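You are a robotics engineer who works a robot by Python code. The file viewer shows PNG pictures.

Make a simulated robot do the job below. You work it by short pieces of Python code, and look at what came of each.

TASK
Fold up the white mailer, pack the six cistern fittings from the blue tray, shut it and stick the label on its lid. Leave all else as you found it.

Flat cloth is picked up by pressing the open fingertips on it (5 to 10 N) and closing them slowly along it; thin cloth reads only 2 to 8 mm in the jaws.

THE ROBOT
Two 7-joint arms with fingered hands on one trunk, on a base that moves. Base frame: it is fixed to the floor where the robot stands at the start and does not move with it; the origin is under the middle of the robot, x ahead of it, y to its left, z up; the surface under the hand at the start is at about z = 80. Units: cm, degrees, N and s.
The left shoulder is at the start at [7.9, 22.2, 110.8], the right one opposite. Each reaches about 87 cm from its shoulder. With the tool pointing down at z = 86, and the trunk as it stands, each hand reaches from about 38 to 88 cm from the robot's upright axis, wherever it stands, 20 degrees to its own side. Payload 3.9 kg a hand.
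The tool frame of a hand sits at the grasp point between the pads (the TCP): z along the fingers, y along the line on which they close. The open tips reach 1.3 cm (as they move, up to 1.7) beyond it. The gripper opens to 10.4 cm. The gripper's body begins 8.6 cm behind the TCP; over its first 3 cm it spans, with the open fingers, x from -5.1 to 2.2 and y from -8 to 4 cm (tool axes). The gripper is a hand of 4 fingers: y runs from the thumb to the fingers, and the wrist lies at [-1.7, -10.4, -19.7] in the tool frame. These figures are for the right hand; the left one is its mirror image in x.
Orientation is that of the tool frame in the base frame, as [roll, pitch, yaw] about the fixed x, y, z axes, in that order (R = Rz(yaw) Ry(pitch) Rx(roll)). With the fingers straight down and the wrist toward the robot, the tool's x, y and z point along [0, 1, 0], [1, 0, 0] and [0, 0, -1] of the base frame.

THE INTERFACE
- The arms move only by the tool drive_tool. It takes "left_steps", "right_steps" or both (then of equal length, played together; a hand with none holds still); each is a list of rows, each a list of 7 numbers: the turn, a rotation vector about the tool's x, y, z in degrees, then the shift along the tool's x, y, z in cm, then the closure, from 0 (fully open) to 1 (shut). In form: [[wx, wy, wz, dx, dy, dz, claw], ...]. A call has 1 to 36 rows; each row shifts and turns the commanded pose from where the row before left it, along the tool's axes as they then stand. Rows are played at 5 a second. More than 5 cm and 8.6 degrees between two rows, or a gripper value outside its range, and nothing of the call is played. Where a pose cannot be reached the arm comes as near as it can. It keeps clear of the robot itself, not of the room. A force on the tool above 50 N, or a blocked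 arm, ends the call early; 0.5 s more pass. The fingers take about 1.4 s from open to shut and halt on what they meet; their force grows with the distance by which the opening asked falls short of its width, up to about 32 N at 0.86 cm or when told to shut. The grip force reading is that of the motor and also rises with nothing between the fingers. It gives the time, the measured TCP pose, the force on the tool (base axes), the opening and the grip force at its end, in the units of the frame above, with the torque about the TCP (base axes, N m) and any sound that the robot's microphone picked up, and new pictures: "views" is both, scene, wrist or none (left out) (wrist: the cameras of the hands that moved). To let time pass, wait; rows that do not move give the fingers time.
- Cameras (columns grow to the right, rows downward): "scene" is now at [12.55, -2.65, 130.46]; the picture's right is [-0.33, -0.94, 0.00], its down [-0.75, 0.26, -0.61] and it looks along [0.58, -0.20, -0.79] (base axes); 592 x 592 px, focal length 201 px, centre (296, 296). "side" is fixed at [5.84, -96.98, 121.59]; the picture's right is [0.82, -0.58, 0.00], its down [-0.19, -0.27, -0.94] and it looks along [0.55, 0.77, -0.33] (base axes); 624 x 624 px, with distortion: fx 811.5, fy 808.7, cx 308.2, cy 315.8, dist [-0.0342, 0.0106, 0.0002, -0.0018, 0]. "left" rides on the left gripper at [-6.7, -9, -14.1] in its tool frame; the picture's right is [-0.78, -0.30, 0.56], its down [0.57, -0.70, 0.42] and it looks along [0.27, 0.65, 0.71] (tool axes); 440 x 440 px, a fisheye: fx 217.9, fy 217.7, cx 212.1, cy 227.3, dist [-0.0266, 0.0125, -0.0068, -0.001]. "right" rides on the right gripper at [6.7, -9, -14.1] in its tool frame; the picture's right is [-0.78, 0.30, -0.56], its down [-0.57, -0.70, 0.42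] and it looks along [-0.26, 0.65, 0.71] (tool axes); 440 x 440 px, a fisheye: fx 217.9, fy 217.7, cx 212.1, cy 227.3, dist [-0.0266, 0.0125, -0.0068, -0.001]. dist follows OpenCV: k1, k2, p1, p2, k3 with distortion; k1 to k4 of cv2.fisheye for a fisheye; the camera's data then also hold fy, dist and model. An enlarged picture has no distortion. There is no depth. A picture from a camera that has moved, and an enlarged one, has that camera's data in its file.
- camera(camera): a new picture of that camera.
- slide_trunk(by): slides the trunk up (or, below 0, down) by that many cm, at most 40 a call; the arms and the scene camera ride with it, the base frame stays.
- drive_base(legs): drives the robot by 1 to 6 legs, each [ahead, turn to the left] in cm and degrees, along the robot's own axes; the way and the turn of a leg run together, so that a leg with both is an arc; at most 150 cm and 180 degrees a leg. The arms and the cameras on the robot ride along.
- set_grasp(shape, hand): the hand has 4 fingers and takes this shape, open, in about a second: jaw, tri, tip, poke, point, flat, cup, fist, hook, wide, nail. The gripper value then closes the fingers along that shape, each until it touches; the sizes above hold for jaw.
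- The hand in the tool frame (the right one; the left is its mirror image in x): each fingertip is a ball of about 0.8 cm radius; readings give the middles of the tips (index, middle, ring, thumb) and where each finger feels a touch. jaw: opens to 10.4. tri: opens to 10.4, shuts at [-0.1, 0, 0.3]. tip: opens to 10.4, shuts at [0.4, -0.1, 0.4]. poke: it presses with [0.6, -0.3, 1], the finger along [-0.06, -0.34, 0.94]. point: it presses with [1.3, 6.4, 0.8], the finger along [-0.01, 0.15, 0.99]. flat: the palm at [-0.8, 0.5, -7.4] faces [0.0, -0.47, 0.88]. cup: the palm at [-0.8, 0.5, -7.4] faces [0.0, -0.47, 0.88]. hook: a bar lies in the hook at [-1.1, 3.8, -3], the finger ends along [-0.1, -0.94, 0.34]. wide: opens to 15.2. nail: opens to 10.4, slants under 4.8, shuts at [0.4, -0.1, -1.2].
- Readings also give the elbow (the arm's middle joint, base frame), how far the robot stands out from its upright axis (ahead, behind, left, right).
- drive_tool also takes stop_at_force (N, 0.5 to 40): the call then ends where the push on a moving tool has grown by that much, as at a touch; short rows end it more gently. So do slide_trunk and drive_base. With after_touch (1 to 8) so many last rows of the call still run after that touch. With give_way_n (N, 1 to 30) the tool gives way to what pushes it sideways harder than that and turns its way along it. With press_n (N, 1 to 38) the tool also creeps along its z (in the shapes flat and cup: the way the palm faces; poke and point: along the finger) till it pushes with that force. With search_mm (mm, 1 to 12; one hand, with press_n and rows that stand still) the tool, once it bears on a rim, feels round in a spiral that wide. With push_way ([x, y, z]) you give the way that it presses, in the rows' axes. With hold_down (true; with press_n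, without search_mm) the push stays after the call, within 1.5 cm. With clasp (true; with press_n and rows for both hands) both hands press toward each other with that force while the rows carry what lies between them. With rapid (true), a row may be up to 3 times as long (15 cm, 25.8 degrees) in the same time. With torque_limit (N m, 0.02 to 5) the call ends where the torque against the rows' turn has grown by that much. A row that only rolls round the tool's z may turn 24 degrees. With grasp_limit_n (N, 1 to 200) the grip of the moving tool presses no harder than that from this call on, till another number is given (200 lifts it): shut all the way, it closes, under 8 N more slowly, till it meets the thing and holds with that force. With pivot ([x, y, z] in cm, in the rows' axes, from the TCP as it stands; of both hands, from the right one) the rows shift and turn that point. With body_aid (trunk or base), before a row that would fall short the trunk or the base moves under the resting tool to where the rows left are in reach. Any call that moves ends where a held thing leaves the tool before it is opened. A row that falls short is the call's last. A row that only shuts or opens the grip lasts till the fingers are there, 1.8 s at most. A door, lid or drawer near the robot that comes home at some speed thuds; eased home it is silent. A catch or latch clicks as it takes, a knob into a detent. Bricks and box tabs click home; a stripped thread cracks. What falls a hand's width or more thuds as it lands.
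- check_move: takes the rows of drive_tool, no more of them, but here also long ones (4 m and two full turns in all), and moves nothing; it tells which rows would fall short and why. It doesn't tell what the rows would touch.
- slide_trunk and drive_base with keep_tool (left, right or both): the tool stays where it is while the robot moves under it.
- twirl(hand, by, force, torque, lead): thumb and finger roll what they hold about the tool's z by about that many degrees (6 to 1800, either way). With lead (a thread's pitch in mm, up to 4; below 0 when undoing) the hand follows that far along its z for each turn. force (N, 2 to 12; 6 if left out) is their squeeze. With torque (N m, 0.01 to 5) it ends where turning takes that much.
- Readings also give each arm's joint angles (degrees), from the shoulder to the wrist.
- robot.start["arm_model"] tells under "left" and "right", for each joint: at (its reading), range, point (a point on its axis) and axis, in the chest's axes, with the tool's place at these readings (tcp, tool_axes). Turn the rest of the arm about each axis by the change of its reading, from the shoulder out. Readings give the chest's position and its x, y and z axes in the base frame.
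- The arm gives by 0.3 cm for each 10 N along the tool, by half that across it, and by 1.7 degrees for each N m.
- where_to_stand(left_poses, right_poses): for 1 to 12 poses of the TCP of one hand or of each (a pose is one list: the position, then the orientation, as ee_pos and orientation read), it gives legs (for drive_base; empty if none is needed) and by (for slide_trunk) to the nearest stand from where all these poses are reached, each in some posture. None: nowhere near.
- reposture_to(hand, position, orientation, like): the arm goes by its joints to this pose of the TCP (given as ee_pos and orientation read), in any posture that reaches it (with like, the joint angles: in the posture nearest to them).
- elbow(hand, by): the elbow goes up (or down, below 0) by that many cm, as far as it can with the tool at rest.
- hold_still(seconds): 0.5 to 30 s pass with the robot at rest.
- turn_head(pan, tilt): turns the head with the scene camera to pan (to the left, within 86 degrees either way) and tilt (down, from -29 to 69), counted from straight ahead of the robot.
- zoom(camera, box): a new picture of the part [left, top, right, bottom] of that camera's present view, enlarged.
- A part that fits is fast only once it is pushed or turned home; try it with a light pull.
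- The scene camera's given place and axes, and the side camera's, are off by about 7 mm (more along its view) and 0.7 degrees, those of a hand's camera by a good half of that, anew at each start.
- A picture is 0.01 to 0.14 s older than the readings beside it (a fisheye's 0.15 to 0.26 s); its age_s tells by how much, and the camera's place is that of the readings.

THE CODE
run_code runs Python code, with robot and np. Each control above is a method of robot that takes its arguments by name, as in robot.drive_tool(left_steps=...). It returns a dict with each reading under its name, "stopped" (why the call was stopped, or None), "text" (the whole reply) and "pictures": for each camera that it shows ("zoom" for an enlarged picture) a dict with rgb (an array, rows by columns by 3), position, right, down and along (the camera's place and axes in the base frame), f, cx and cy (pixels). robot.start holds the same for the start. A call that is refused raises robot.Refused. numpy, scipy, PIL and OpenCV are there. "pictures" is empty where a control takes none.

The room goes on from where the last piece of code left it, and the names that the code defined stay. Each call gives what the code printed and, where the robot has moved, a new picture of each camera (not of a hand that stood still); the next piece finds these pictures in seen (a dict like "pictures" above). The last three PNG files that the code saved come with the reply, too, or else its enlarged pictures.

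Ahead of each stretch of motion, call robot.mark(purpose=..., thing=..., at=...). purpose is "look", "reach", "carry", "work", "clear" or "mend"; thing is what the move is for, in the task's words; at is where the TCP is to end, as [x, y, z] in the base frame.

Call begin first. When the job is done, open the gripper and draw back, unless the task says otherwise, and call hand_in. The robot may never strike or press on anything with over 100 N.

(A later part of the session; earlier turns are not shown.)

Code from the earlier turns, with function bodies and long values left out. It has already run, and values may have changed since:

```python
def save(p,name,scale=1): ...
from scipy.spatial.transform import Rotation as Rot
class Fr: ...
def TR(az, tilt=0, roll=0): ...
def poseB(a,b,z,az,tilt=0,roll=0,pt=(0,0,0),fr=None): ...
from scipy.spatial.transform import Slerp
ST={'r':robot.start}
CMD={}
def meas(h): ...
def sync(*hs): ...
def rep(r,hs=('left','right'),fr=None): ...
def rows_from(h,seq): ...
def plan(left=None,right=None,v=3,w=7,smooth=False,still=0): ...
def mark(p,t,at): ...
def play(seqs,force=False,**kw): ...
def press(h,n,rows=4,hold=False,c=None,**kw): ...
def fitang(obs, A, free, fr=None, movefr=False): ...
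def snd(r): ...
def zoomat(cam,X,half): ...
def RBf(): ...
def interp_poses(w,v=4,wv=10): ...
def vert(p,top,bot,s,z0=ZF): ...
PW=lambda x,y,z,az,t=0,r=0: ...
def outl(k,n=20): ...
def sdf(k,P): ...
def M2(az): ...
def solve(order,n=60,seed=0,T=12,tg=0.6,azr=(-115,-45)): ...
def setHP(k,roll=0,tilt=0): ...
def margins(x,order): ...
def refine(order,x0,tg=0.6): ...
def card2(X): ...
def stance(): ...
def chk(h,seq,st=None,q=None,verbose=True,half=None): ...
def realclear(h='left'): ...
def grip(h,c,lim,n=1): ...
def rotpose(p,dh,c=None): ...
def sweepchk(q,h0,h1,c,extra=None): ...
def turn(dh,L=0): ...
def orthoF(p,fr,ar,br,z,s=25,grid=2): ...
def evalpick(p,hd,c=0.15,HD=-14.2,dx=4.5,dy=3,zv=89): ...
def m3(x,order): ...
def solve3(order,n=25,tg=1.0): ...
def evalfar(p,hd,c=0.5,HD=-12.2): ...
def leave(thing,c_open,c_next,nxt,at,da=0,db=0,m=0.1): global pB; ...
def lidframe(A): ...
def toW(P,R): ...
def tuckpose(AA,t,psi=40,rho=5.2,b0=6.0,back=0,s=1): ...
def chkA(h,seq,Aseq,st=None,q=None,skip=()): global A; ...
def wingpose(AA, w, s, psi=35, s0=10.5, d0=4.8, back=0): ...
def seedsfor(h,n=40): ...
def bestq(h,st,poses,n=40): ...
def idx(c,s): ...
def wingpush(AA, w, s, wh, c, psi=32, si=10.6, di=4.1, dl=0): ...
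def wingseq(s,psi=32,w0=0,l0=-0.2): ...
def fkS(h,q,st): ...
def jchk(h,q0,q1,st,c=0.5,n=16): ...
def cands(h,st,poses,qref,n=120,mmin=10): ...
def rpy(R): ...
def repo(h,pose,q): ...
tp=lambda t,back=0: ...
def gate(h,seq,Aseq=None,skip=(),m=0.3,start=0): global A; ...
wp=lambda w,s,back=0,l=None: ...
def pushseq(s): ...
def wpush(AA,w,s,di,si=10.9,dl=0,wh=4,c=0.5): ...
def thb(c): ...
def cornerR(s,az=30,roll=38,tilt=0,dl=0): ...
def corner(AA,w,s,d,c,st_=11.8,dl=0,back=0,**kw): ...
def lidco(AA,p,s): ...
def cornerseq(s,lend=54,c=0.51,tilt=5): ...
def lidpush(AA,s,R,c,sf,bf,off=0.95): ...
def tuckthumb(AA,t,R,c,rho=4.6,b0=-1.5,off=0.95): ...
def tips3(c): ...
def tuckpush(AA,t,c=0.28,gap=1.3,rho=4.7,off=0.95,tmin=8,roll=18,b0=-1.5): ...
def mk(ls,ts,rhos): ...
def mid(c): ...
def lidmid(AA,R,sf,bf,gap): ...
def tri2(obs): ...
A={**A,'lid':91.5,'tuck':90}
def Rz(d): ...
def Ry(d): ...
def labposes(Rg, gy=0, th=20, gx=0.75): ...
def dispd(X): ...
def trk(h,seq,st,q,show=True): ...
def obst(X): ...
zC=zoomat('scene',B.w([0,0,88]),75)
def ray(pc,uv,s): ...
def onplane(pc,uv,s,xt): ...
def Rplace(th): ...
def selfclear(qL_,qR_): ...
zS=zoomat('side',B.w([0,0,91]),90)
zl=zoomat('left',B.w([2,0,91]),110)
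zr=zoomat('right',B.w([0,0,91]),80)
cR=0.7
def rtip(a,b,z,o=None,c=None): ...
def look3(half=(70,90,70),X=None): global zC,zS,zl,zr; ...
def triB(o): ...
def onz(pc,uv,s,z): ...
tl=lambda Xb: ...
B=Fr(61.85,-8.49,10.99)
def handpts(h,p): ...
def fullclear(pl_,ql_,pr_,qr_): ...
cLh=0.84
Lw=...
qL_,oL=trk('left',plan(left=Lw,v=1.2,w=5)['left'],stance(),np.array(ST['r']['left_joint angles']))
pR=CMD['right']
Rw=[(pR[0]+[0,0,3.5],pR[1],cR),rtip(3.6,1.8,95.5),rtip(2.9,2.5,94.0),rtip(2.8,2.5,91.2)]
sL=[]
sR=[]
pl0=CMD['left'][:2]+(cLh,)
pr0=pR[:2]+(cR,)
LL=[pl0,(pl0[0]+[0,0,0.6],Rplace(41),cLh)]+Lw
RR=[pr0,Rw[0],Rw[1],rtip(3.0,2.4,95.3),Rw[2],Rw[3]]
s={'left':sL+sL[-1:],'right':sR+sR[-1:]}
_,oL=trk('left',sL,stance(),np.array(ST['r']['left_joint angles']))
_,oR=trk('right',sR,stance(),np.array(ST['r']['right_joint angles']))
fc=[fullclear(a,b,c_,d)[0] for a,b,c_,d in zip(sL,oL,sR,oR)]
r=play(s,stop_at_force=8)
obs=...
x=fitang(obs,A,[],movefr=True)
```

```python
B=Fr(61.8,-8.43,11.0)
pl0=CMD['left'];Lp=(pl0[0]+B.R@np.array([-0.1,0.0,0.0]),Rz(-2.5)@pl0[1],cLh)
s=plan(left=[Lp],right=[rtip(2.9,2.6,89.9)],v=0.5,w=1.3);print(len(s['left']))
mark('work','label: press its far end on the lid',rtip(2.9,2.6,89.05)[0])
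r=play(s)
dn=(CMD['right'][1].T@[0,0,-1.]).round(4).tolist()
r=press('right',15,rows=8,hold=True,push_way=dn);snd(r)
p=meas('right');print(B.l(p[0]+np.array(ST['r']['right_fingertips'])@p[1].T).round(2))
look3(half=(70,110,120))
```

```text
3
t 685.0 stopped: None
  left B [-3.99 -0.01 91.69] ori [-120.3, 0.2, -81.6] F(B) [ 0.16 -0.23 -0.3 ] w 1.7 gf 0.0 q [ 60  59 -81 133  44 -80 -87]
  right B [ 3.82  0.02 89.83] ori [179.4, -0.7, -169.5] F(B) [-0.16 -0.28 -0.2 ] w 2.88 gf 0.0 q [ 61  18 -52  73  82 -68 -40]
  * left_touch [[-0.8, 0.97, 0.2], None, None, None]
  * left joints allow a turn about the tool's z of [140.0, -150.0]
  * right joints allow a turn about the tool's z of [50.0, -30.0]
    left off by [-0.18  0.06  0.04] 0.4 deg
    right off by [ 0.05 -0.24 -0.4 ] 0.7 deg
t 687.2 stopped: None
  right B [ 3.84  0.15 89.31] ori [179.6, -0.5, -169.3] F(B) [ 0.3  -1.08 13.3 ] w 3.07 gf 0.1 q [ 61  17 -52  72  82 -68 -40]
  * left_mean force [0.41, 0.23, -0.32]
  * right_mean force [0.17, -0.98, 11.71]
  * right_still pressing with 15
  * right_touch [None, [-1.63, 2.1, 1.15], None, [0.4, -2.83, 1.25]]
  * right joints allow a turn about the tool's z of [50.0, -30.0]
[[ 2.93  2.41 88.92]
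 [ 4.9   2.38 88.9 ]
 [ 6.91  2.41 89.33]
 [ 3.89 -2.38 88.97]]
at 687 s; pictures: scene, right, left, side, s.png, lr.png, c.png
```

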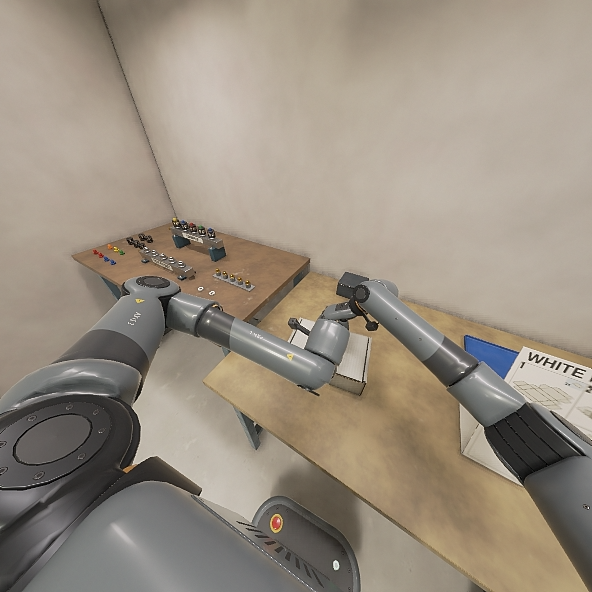

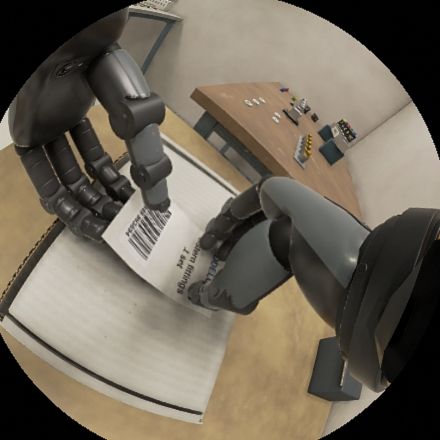

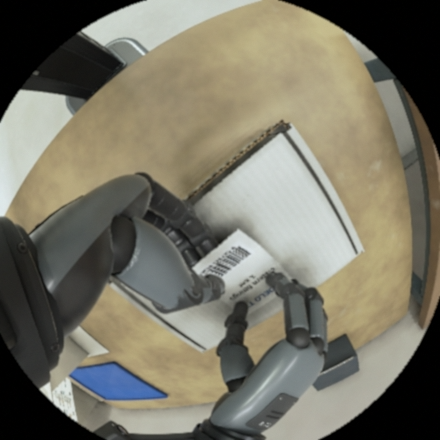

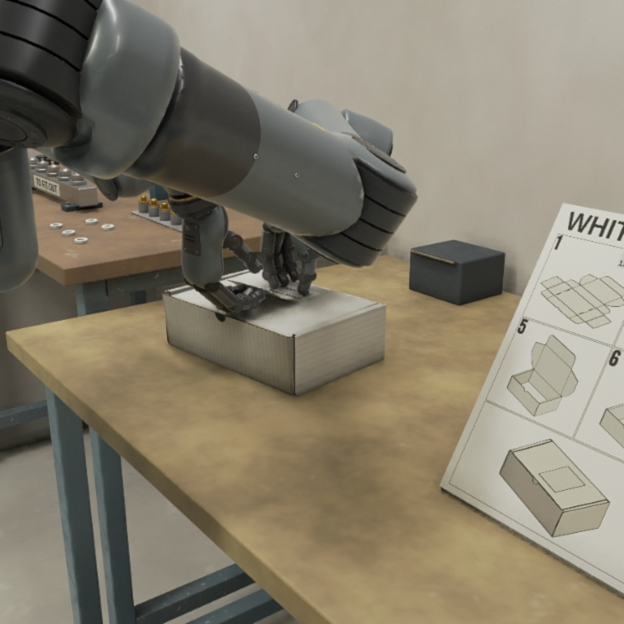

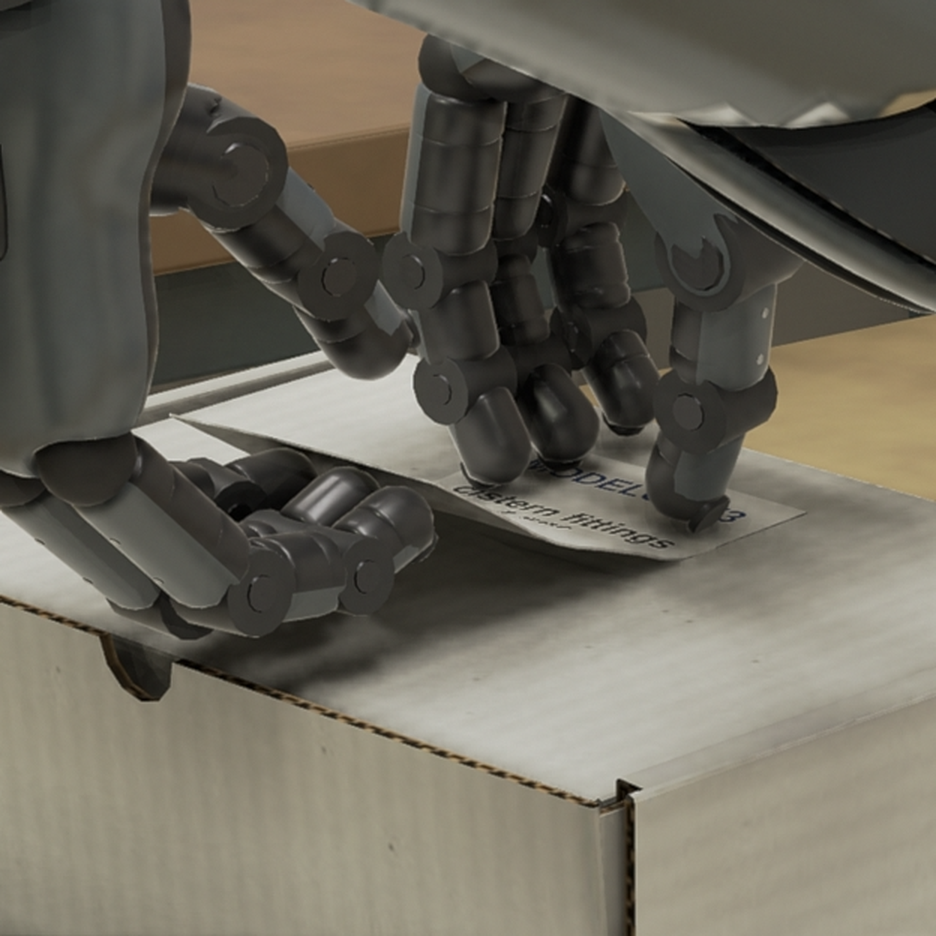

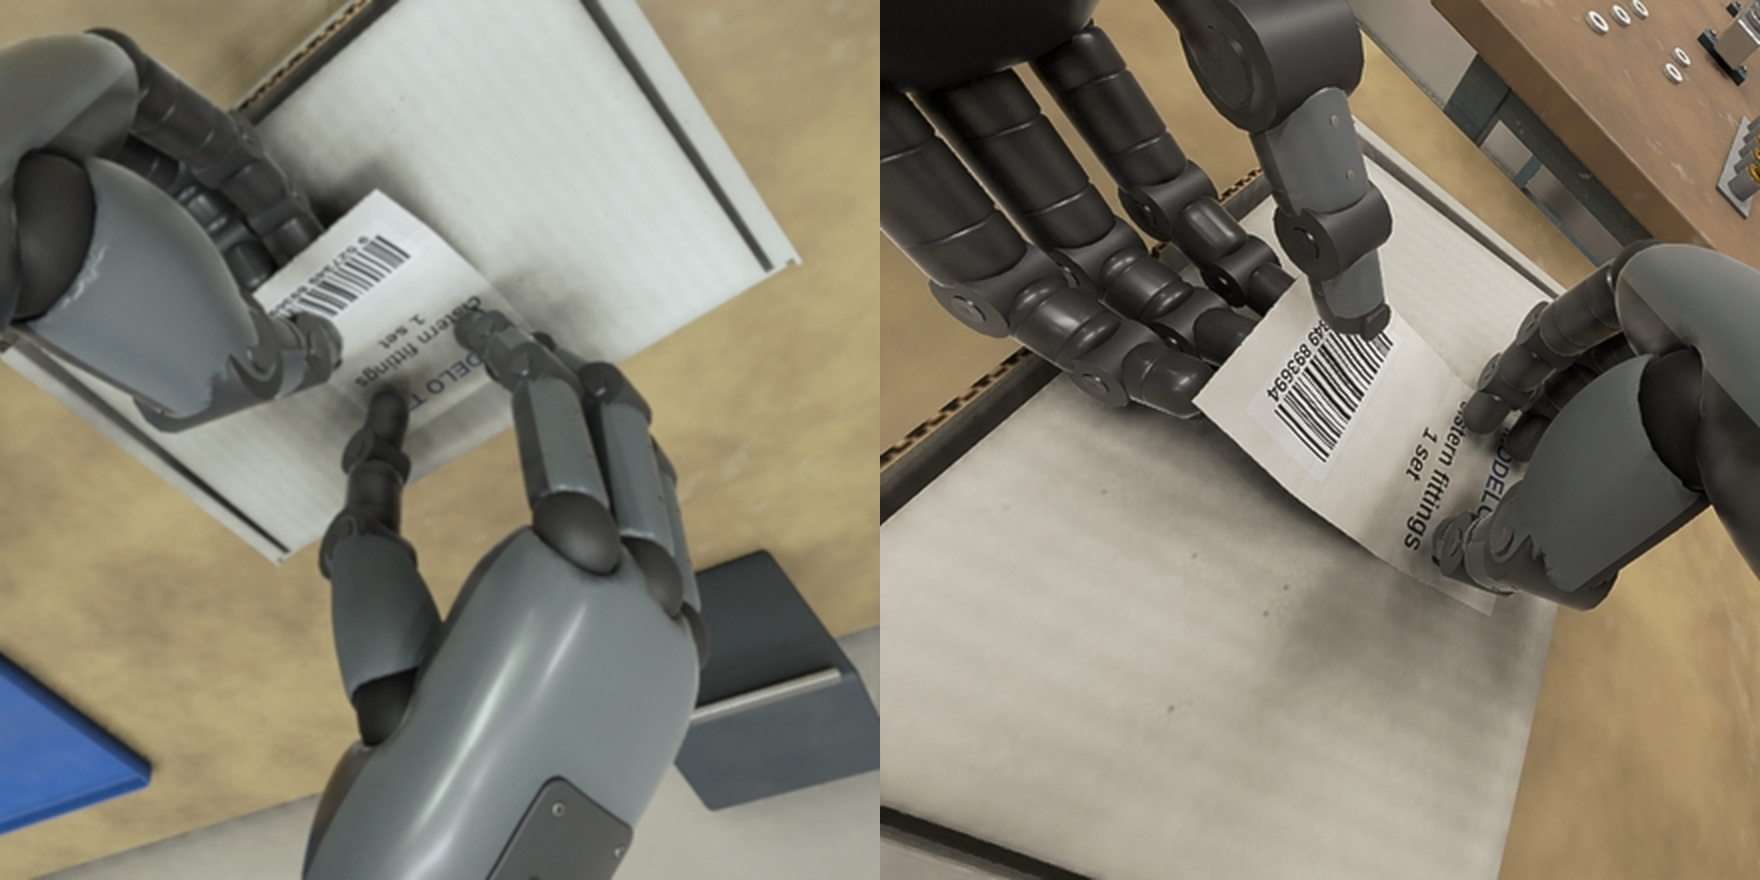

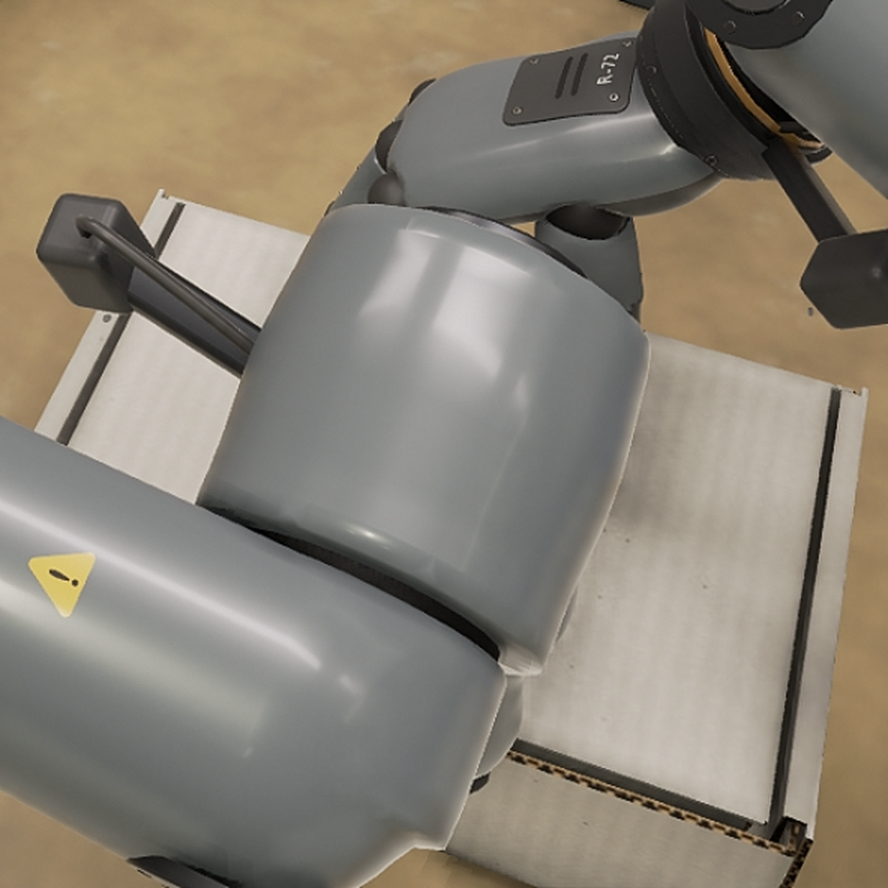

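```python
Rq=lambda th:Rz(-1.5)@Rplace(th)
W=[(B.w([-5.0,0,91.55]),Rq(35),cLh),(B.w([-6.6,0,91.5]),Rq(41),cLh),(B.w([-8.5,0.3,91.7]),Rplace(46),cLh)]
s=plan(left=W,v=0.6,w=3)
_,oL=trk('left',s['left'],stance(),np.array(ST['r']['left_joint angles']))
fc=[fullclear(a,b,meas('right')+(cR,),ST['r']['right_joint angles'])[0] for a,b in zip(s['left'],oL)];print(fc);assert min(fc)>2
mark('clear','label',B.w([0,22,100]))
r=play(s,stop_at_force=4);print(r.get('left_touch'),r.get('right_touch'))
look3(half=(70,110,120))
```

```text
err 0.0 mg 10 q [ 62.  60. -74. 134.  66. -84. -89.] elbow [ 33.  19. 117.] {'F': (0.5, 'hand', 3, 0), 'lid': (0.7, 'hand', 3, 0)}
[5.4, 5.8, 6.1, 5.9, 5.7, 5.7, 6.1, 6.0]
t 690.3 stopped: None
  left B [-8.72  0.23 91.84] ori [-135.9, 0.1, -79.0] F(B) [-0.33 -0.14 -0.3 ] w 1.74 gf 0.2 q [ 62  60 -74 135  66 -84 -89]
  * right_still pressing with 15
  * right_touch [None, [-1.58, 2.15, 1.11], None, [0.44, -2.77, 1.34]]
  * left joints allow a turn about the tool's z of [160.0, -160.0]
    left off by [-0.22 -0.07  0.14] 0.1 deg
None [None, [-1.58, 2.15, 1.11], None, [0.44, -2.77, 1.34]]
at 690 s; pictures: scene, left, side, s.png, lr.png, c.png
```

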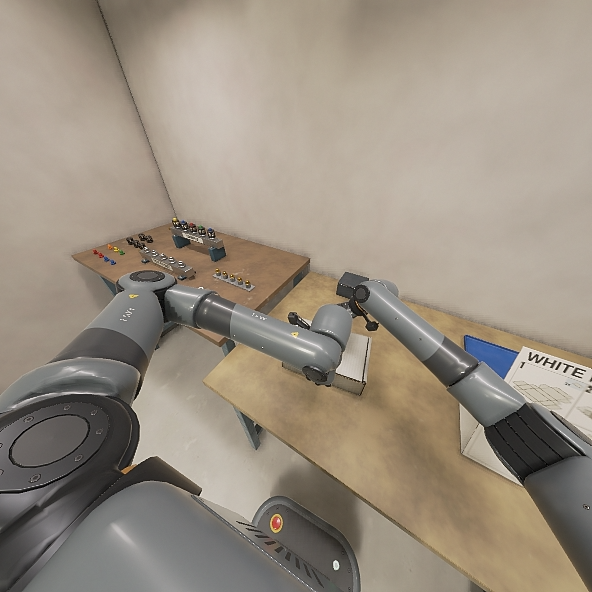

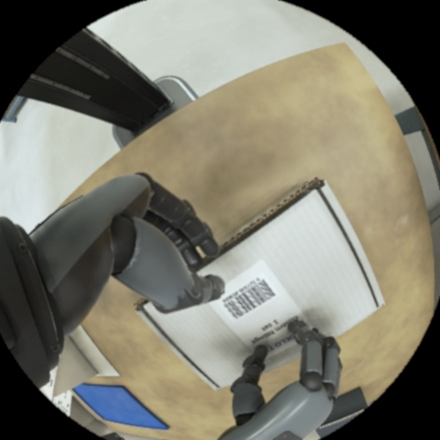

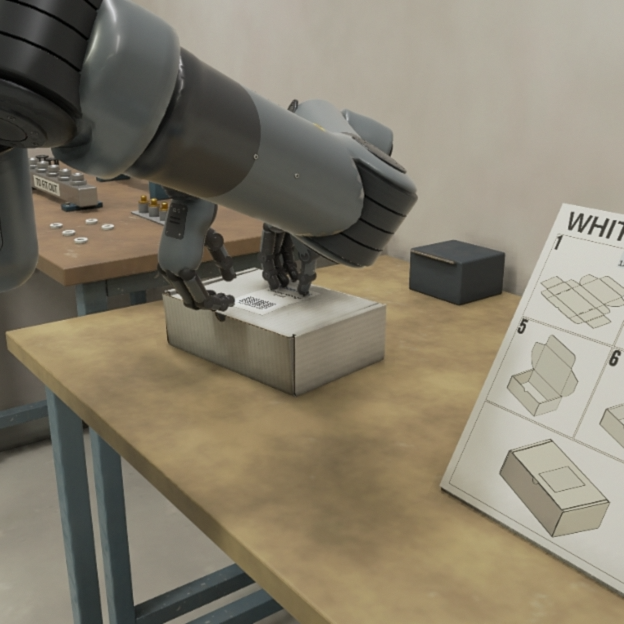

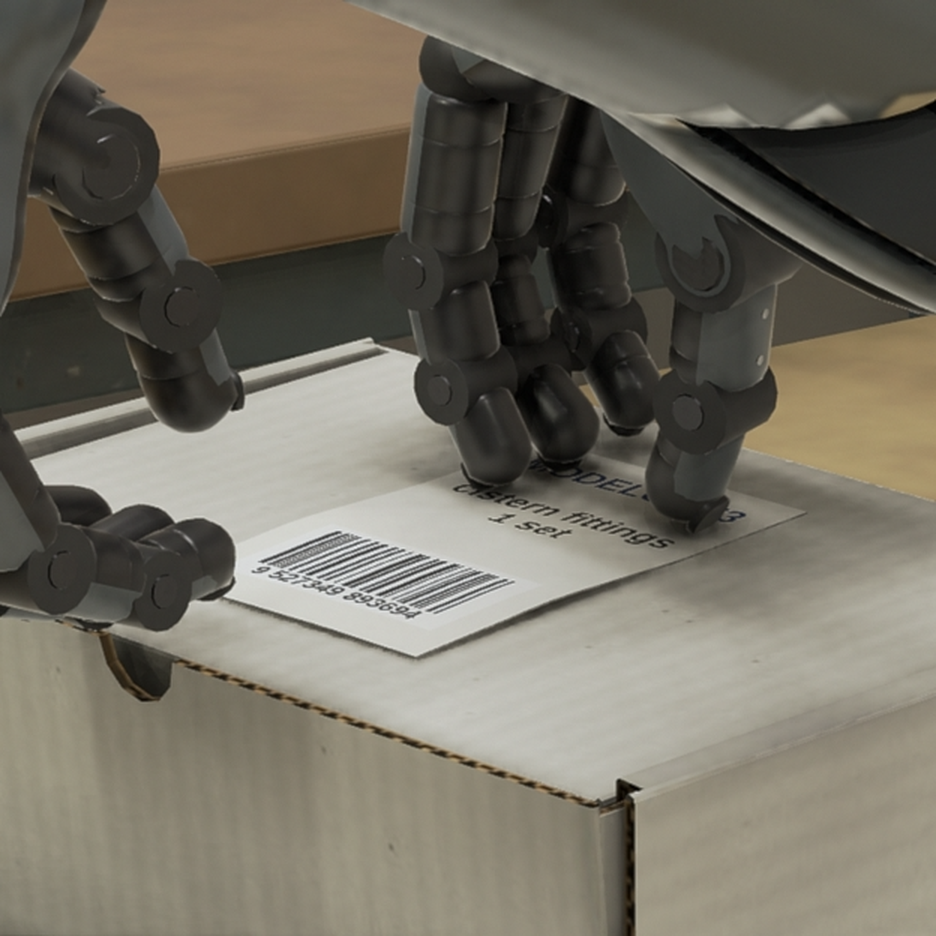

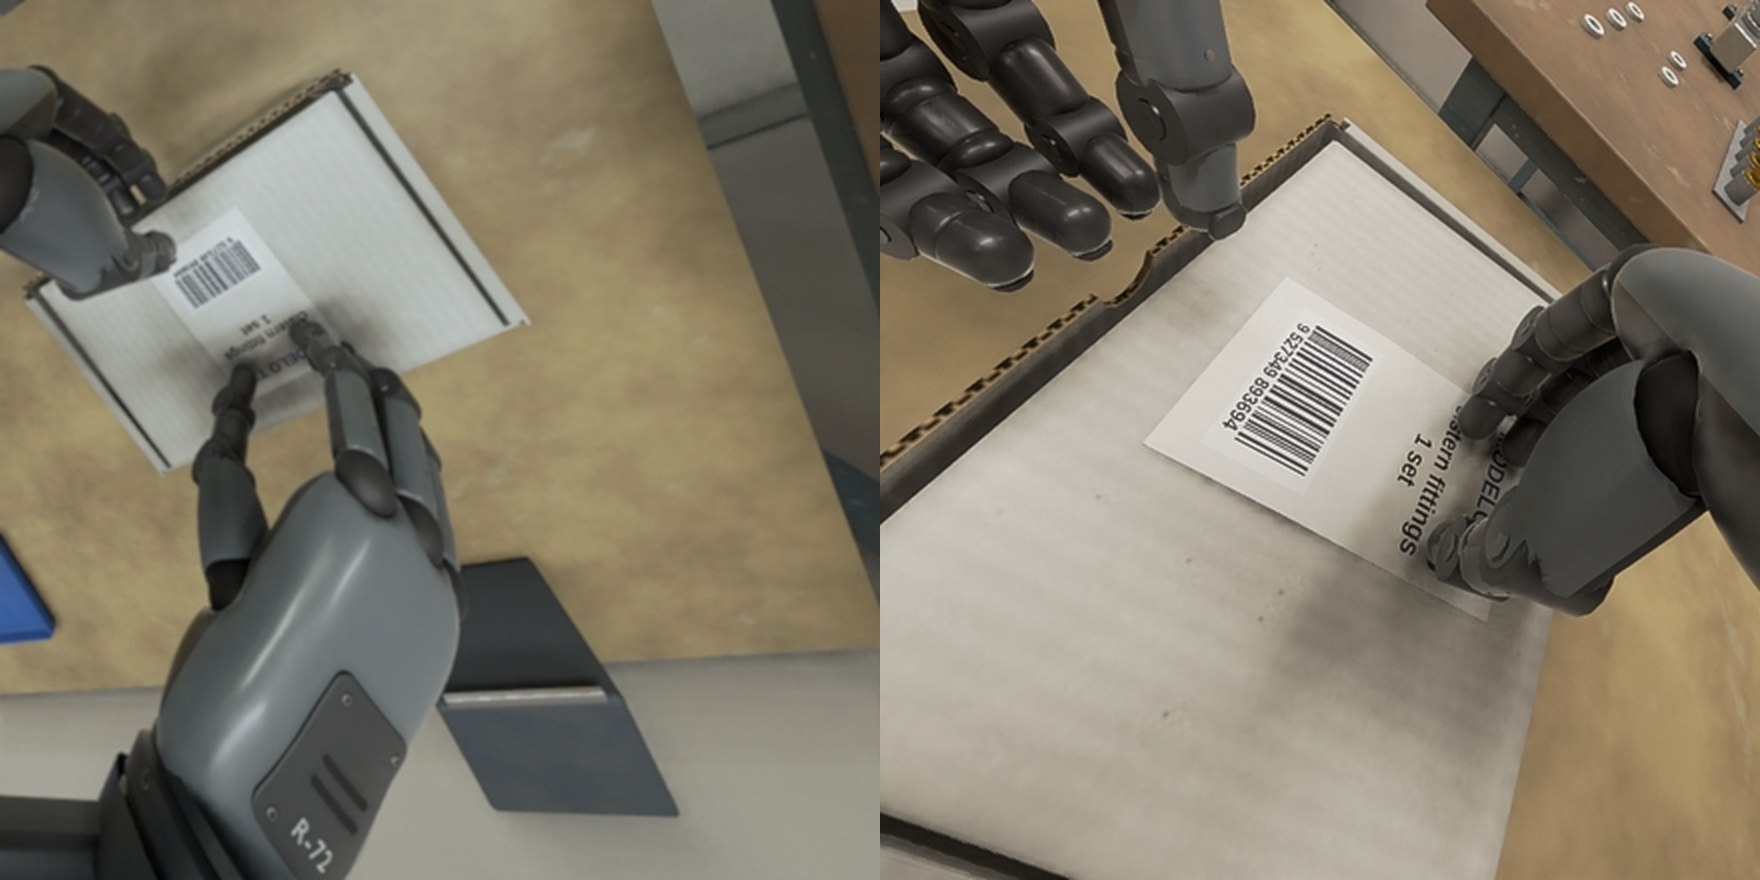

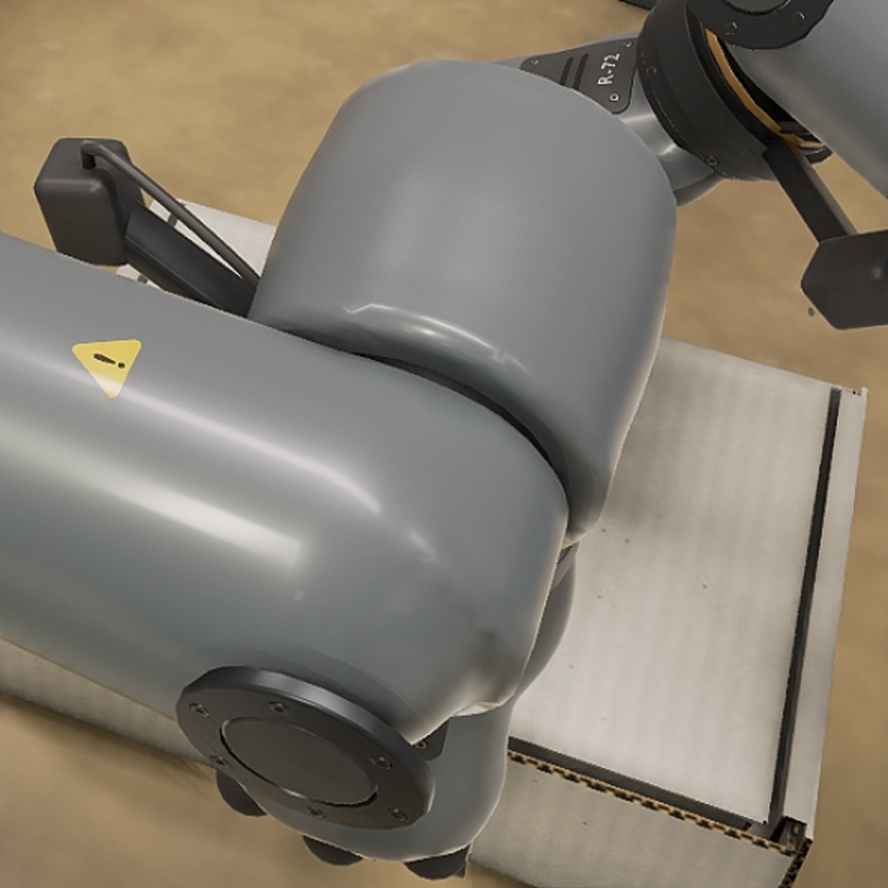

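```python
end=(B.w([-1,23,101]),Rz(B.yaw+30)@Ry(55)@TR(180,-90,0),0.0)
m_=(B.w([-8,8,95.5]),Slerp([0,1],Rot.from_matrix([CMD['left'][1],end[1]]))(0.55).as_matrix(),0.6)
s=plan(left=[m_,end],v=2.5,w=6,smooth=True)
_,oL=trk('left',s['left'],stance(),np.array(ST['r']['left_joint angles']))
fc=[fullclear(a,b,meas('right')+(cR,),ST['r']['right_joint angles'])[0] for a,b in zip(s['left'],oL)];print(fc);assert min(fc)>2
gate('left',s['left'],m=0.4)
mark('clear','label',end[0])
r=play(s)
sync('right');pR=CMD['right']
seq=[(pR[0]+B.R@np.array([-d,0,0]),pR[1],cR) for d in np.linspace(0,8.0,13)[1:]]
_,oR=trk('right',seq,stance(),np.array(ST['r']['right_joint angles']))
print(min(fullclear(end,ST['r']['left_joint angles'],a,b)[0] for a,b in zip(seq,oR)))
mark('work','label: smooth it down',seq[-1][0])
rows=rows_from('right',seq+[seq[-1]]*2)
r=robot.drive_tool(right_steps=rows,press_n=14,push_way=dn,hold_down=True);rep(r,('right',));snd(r);sync('right')
p=meas('right');print(B.l(p[0]+np.array(ST['r']['right_fingertips'])@p[1].T).round(2))
look3(half=(70,70,120))
```

```text
err 0.0 mg 8 q [  62.   86.  -58.  117.   98.  -87. -102.] elbow [ 23.  24. 125.] {'F': (2.2, 'hand', 30, 0), 'lid': (2.6, 'hand', 30, 0)}
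[6.6, 7.2, 7.3, 7.9, 9.0, 9.7, 10.0, 10.4, 10.9, 11.7, 12.7]
left gate err 0.0 q [  62.   86.  -58.  117.   98.  -87. -102.] {'F': (2.2, 'hand', 30, 0)}
t 693.0 stopped: None
  left B [ -1.1   23.06 100.85] ori [-145.2, -0.2, -49.3] F(B) [ 0.85 -0.37  0.6 ] w 9.26 gf 0.0 q [  61   86  -57  117   98  -88 -102]
  * right_still pressing with 15
  * right_touch [None, [-1.59, 2.14, 1.36], None, [0.42, -2.74, 1.28]]
  * left joints allow a turn about the tool's z of [110.0, -80.0]
    left off by [-0.1   0.06 -0.15] 0.4 deg
   err 0.0 mg 41 q [ 52.  25. -55.  96.  75. -67. -27.] elbow [ 45. -50. 106.] {'F': (2.5, 'hand', 0, 11), 'K': (1.2, 'hand', 9, 0), 'lid': (-0.1, 'hand', 30, 0)}
10.8
t 696.1 stopped: None
  right B [-4.1   0.26 89.13] ori [179.8, -0.3, -169.2] F(B) [ 4.28 -0.02 15.2 ] w 3.0 gf 0.1 q [ 52  25 -55  96  74 -67 -27]
  * left_mean force [-0.01, 0.08, 0.13]
  * right_mean force [4.46, 0.43, 13.99]
  * right_still pressing with 14
  * right_touch [None, [-1.59, 2.14, 1.3], None, [0.39, -2.87, 1.29]]
  * right joints allow a turn about the tool's z of [130.0, -100.0]
[[-5.01  2.51 88.73]
 [-3.04  2.48 88.71]
 [-1.03  2.53 89.15]
 [-4.1  -2.21 88.72]]
at 699 s; pictures: scene, right, left, side, s.png, lr.png, c.png
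```

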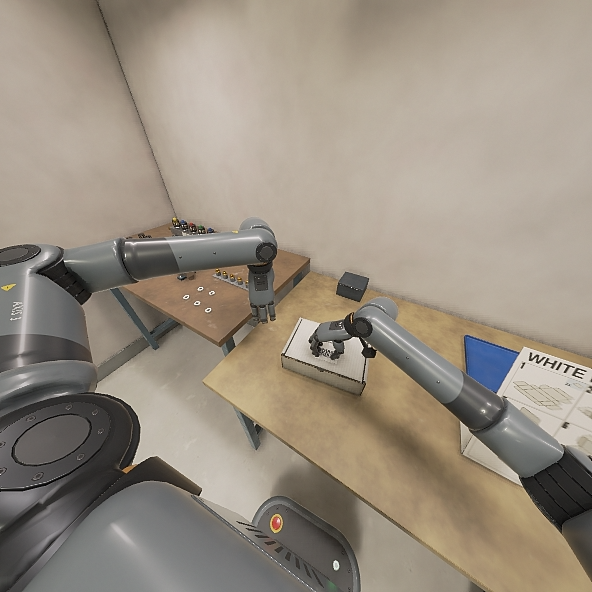

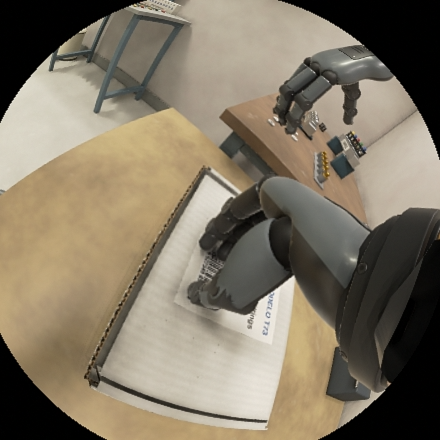

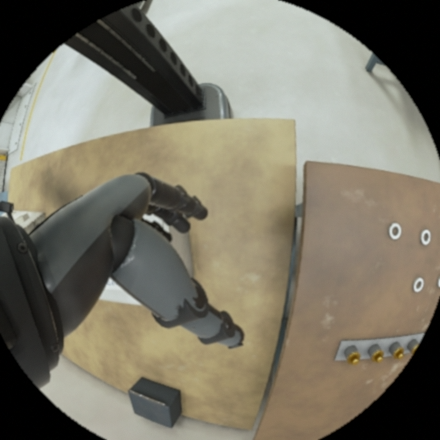

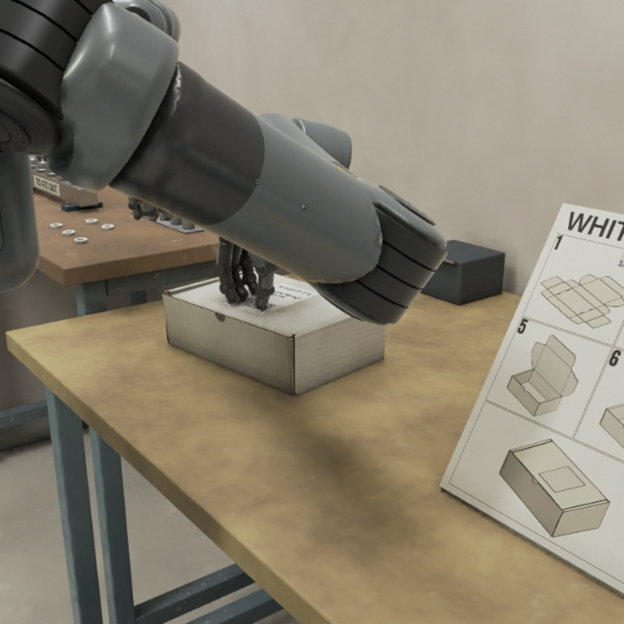

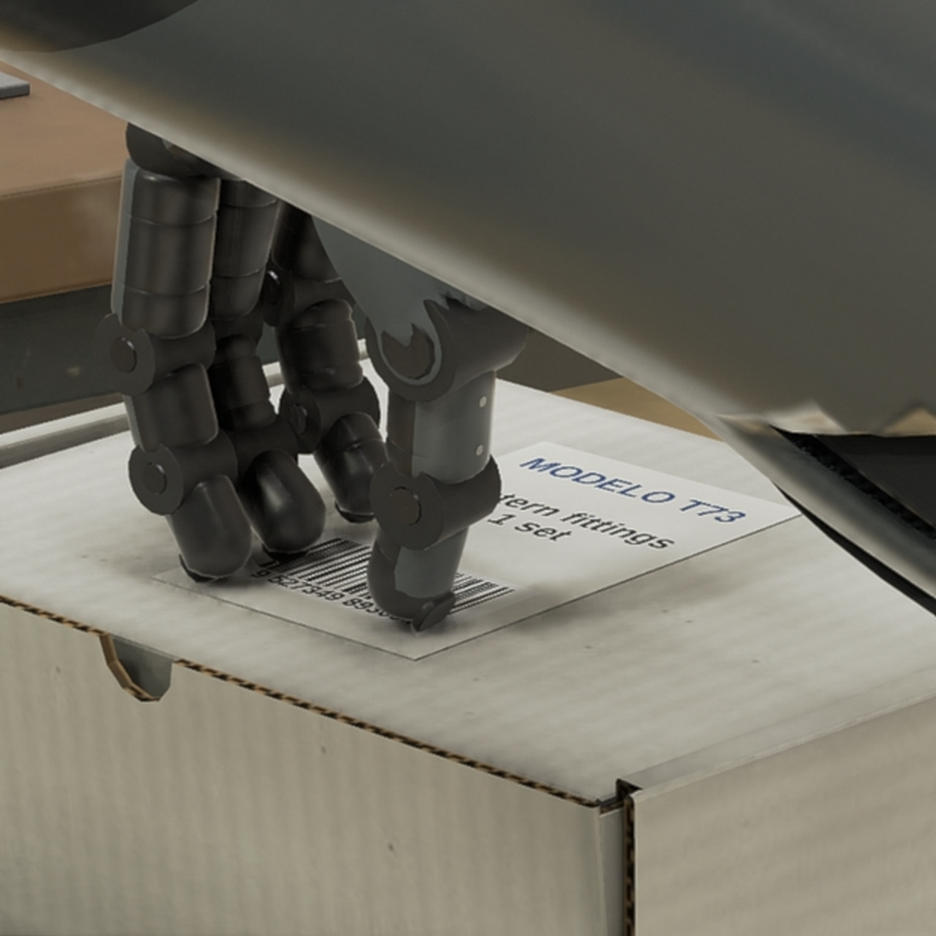

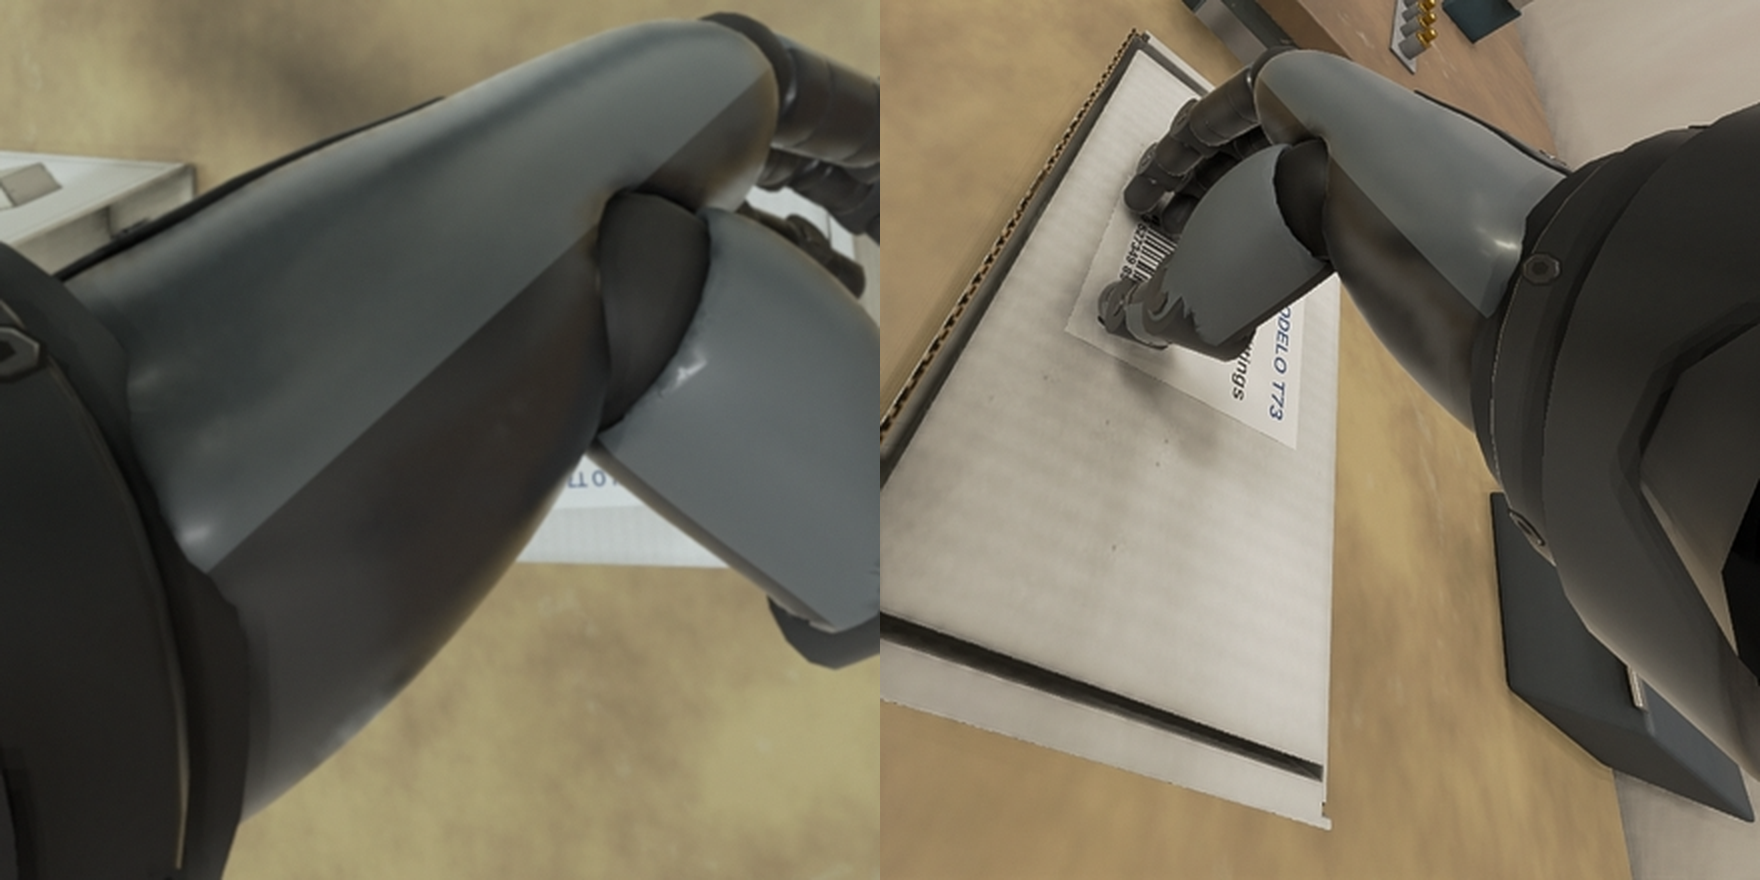

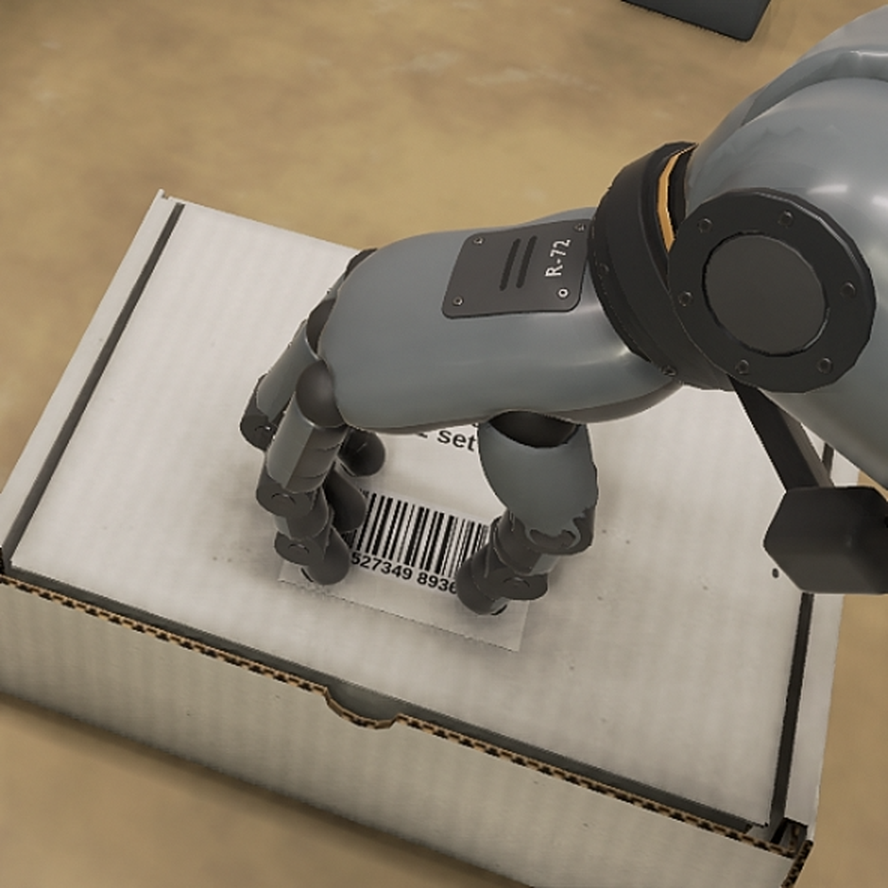

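```python
pR=CMD['right'];R2=pR[1]@Rot.from_euler('x',2,degrees=True).as_matrix()
print('thumb-vs-finger height',((R2@thb(cR))[2]-(R2@mid(cR))[2]).round(2),((pR[1]@thb(cR))[2]-(pR[1]@mid(cR))[2]).round(2))
z0=pR[0][2]
w=[(pR[0],pR[1]),(B.w([-4.8,-1.2,z0]),R2),(B.w([-4.6,-2.1,z0]),R2),(B.w([3.7,-2.1,z0+0.2]),R2)]
seq=[p+(cR,) for p in interp_poses(w,0.7,3)[1:]]
_,oR=trk('right',seq,stance(),np.array(ST['r']['right_joint angles']))
mark('work','label: smooth it down',seq[-1][0])
rows=rows_from('right',seq+[seq[-1]]*2)
r=robot.drive_tool(right_steps=rows,press_n=13,push_way=dn);rep(r,('right',));snd(r);sync('right')
p=meas('right');print(B.l(p[0]+np.array(ST['r']['right_fingertips'])@p[1].T).round(2))
pR=CMD['right'];endR=poseB(2,-17,104,80,0,3)+(0.0,)
s=plan(right=[(pR[0]+[0,0,3],pR[1],cR),(B.w([3.2,-7,98]),pR[1],0.45),endR],v=2.2,w=6,smooth=True,still=1)
gate('right',s['right'],start=2,m=0.3)
mark('clear','label',endR[0])
r=play(s);realclear('right')
zS=zoomat('side',B.w([0,0,86]),125);save(zS,'s.png',1.5)
zC=zoomat('scene',B.w([0,0,86]),55);save(zC,'c.png',1.5)
zr=zoomat('right',B.w([0,0,88]),70);save(zr,'r.png',2)
```

```text
thumb-vs-finger height 0.29 0.12
   err 0.0 mg 43 q [ 60.  20. -52.  74.  81. -70. -40.] elbow [ 47. -46. 109.] {'F': (1.8, 'hand', 0, 2), 'K': (0.7, 'hand', 9, 16), 'lid': (-0.3, 'hand', 30, 0)}
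t 703.9 stopped: None
  right B [ 3.36 -2.05 89.08] ori [-179.6, -0.2, -168.9] F(B) [-4.04  0.17 13.7 ] w 3.09 gf 0.0 q [ 59  20 -51  76  81 -69 -41]
  * left_mean force [0.07, 0.02, 0.24]
  * right_mean force [-5.1, -1.03, 14.19]
  * right_touch [[0.83, 2.51, 1.35], [-1.51, 2.04, 1.22], None, None]
  * right joints allow a turn about the tool's z of [150.0, -40.0]
[[ 2.51  0.31 88.73]
 [ 4.41  0.18 88.64]
 [ 6.42  0.24 89.08]
 [ 3.37 -4.52 88.7 ]]
right gate err 0.0 q [ 57.  44. -35.  97.  93. -83. -28.] {}
t 707.0 stopped: None
  right B [  2.27 -16.83 103.76] ori [-178.9, -3.5, -179.2] F(B) [ 0.34 -0.37 -0.7 ] w 9.61 gf 0.1 q [ 57  44 -36  96  92 -84 -28]
  * right joints allow a turn about the tool's z of [220.0, -90.0]
    right off by [ 0.27  0.17 -0.24] 1.2 deg
real card clearance 14.0 12
at 710 s; pictures: scene, right, side, s.png, c.png, r.png
```

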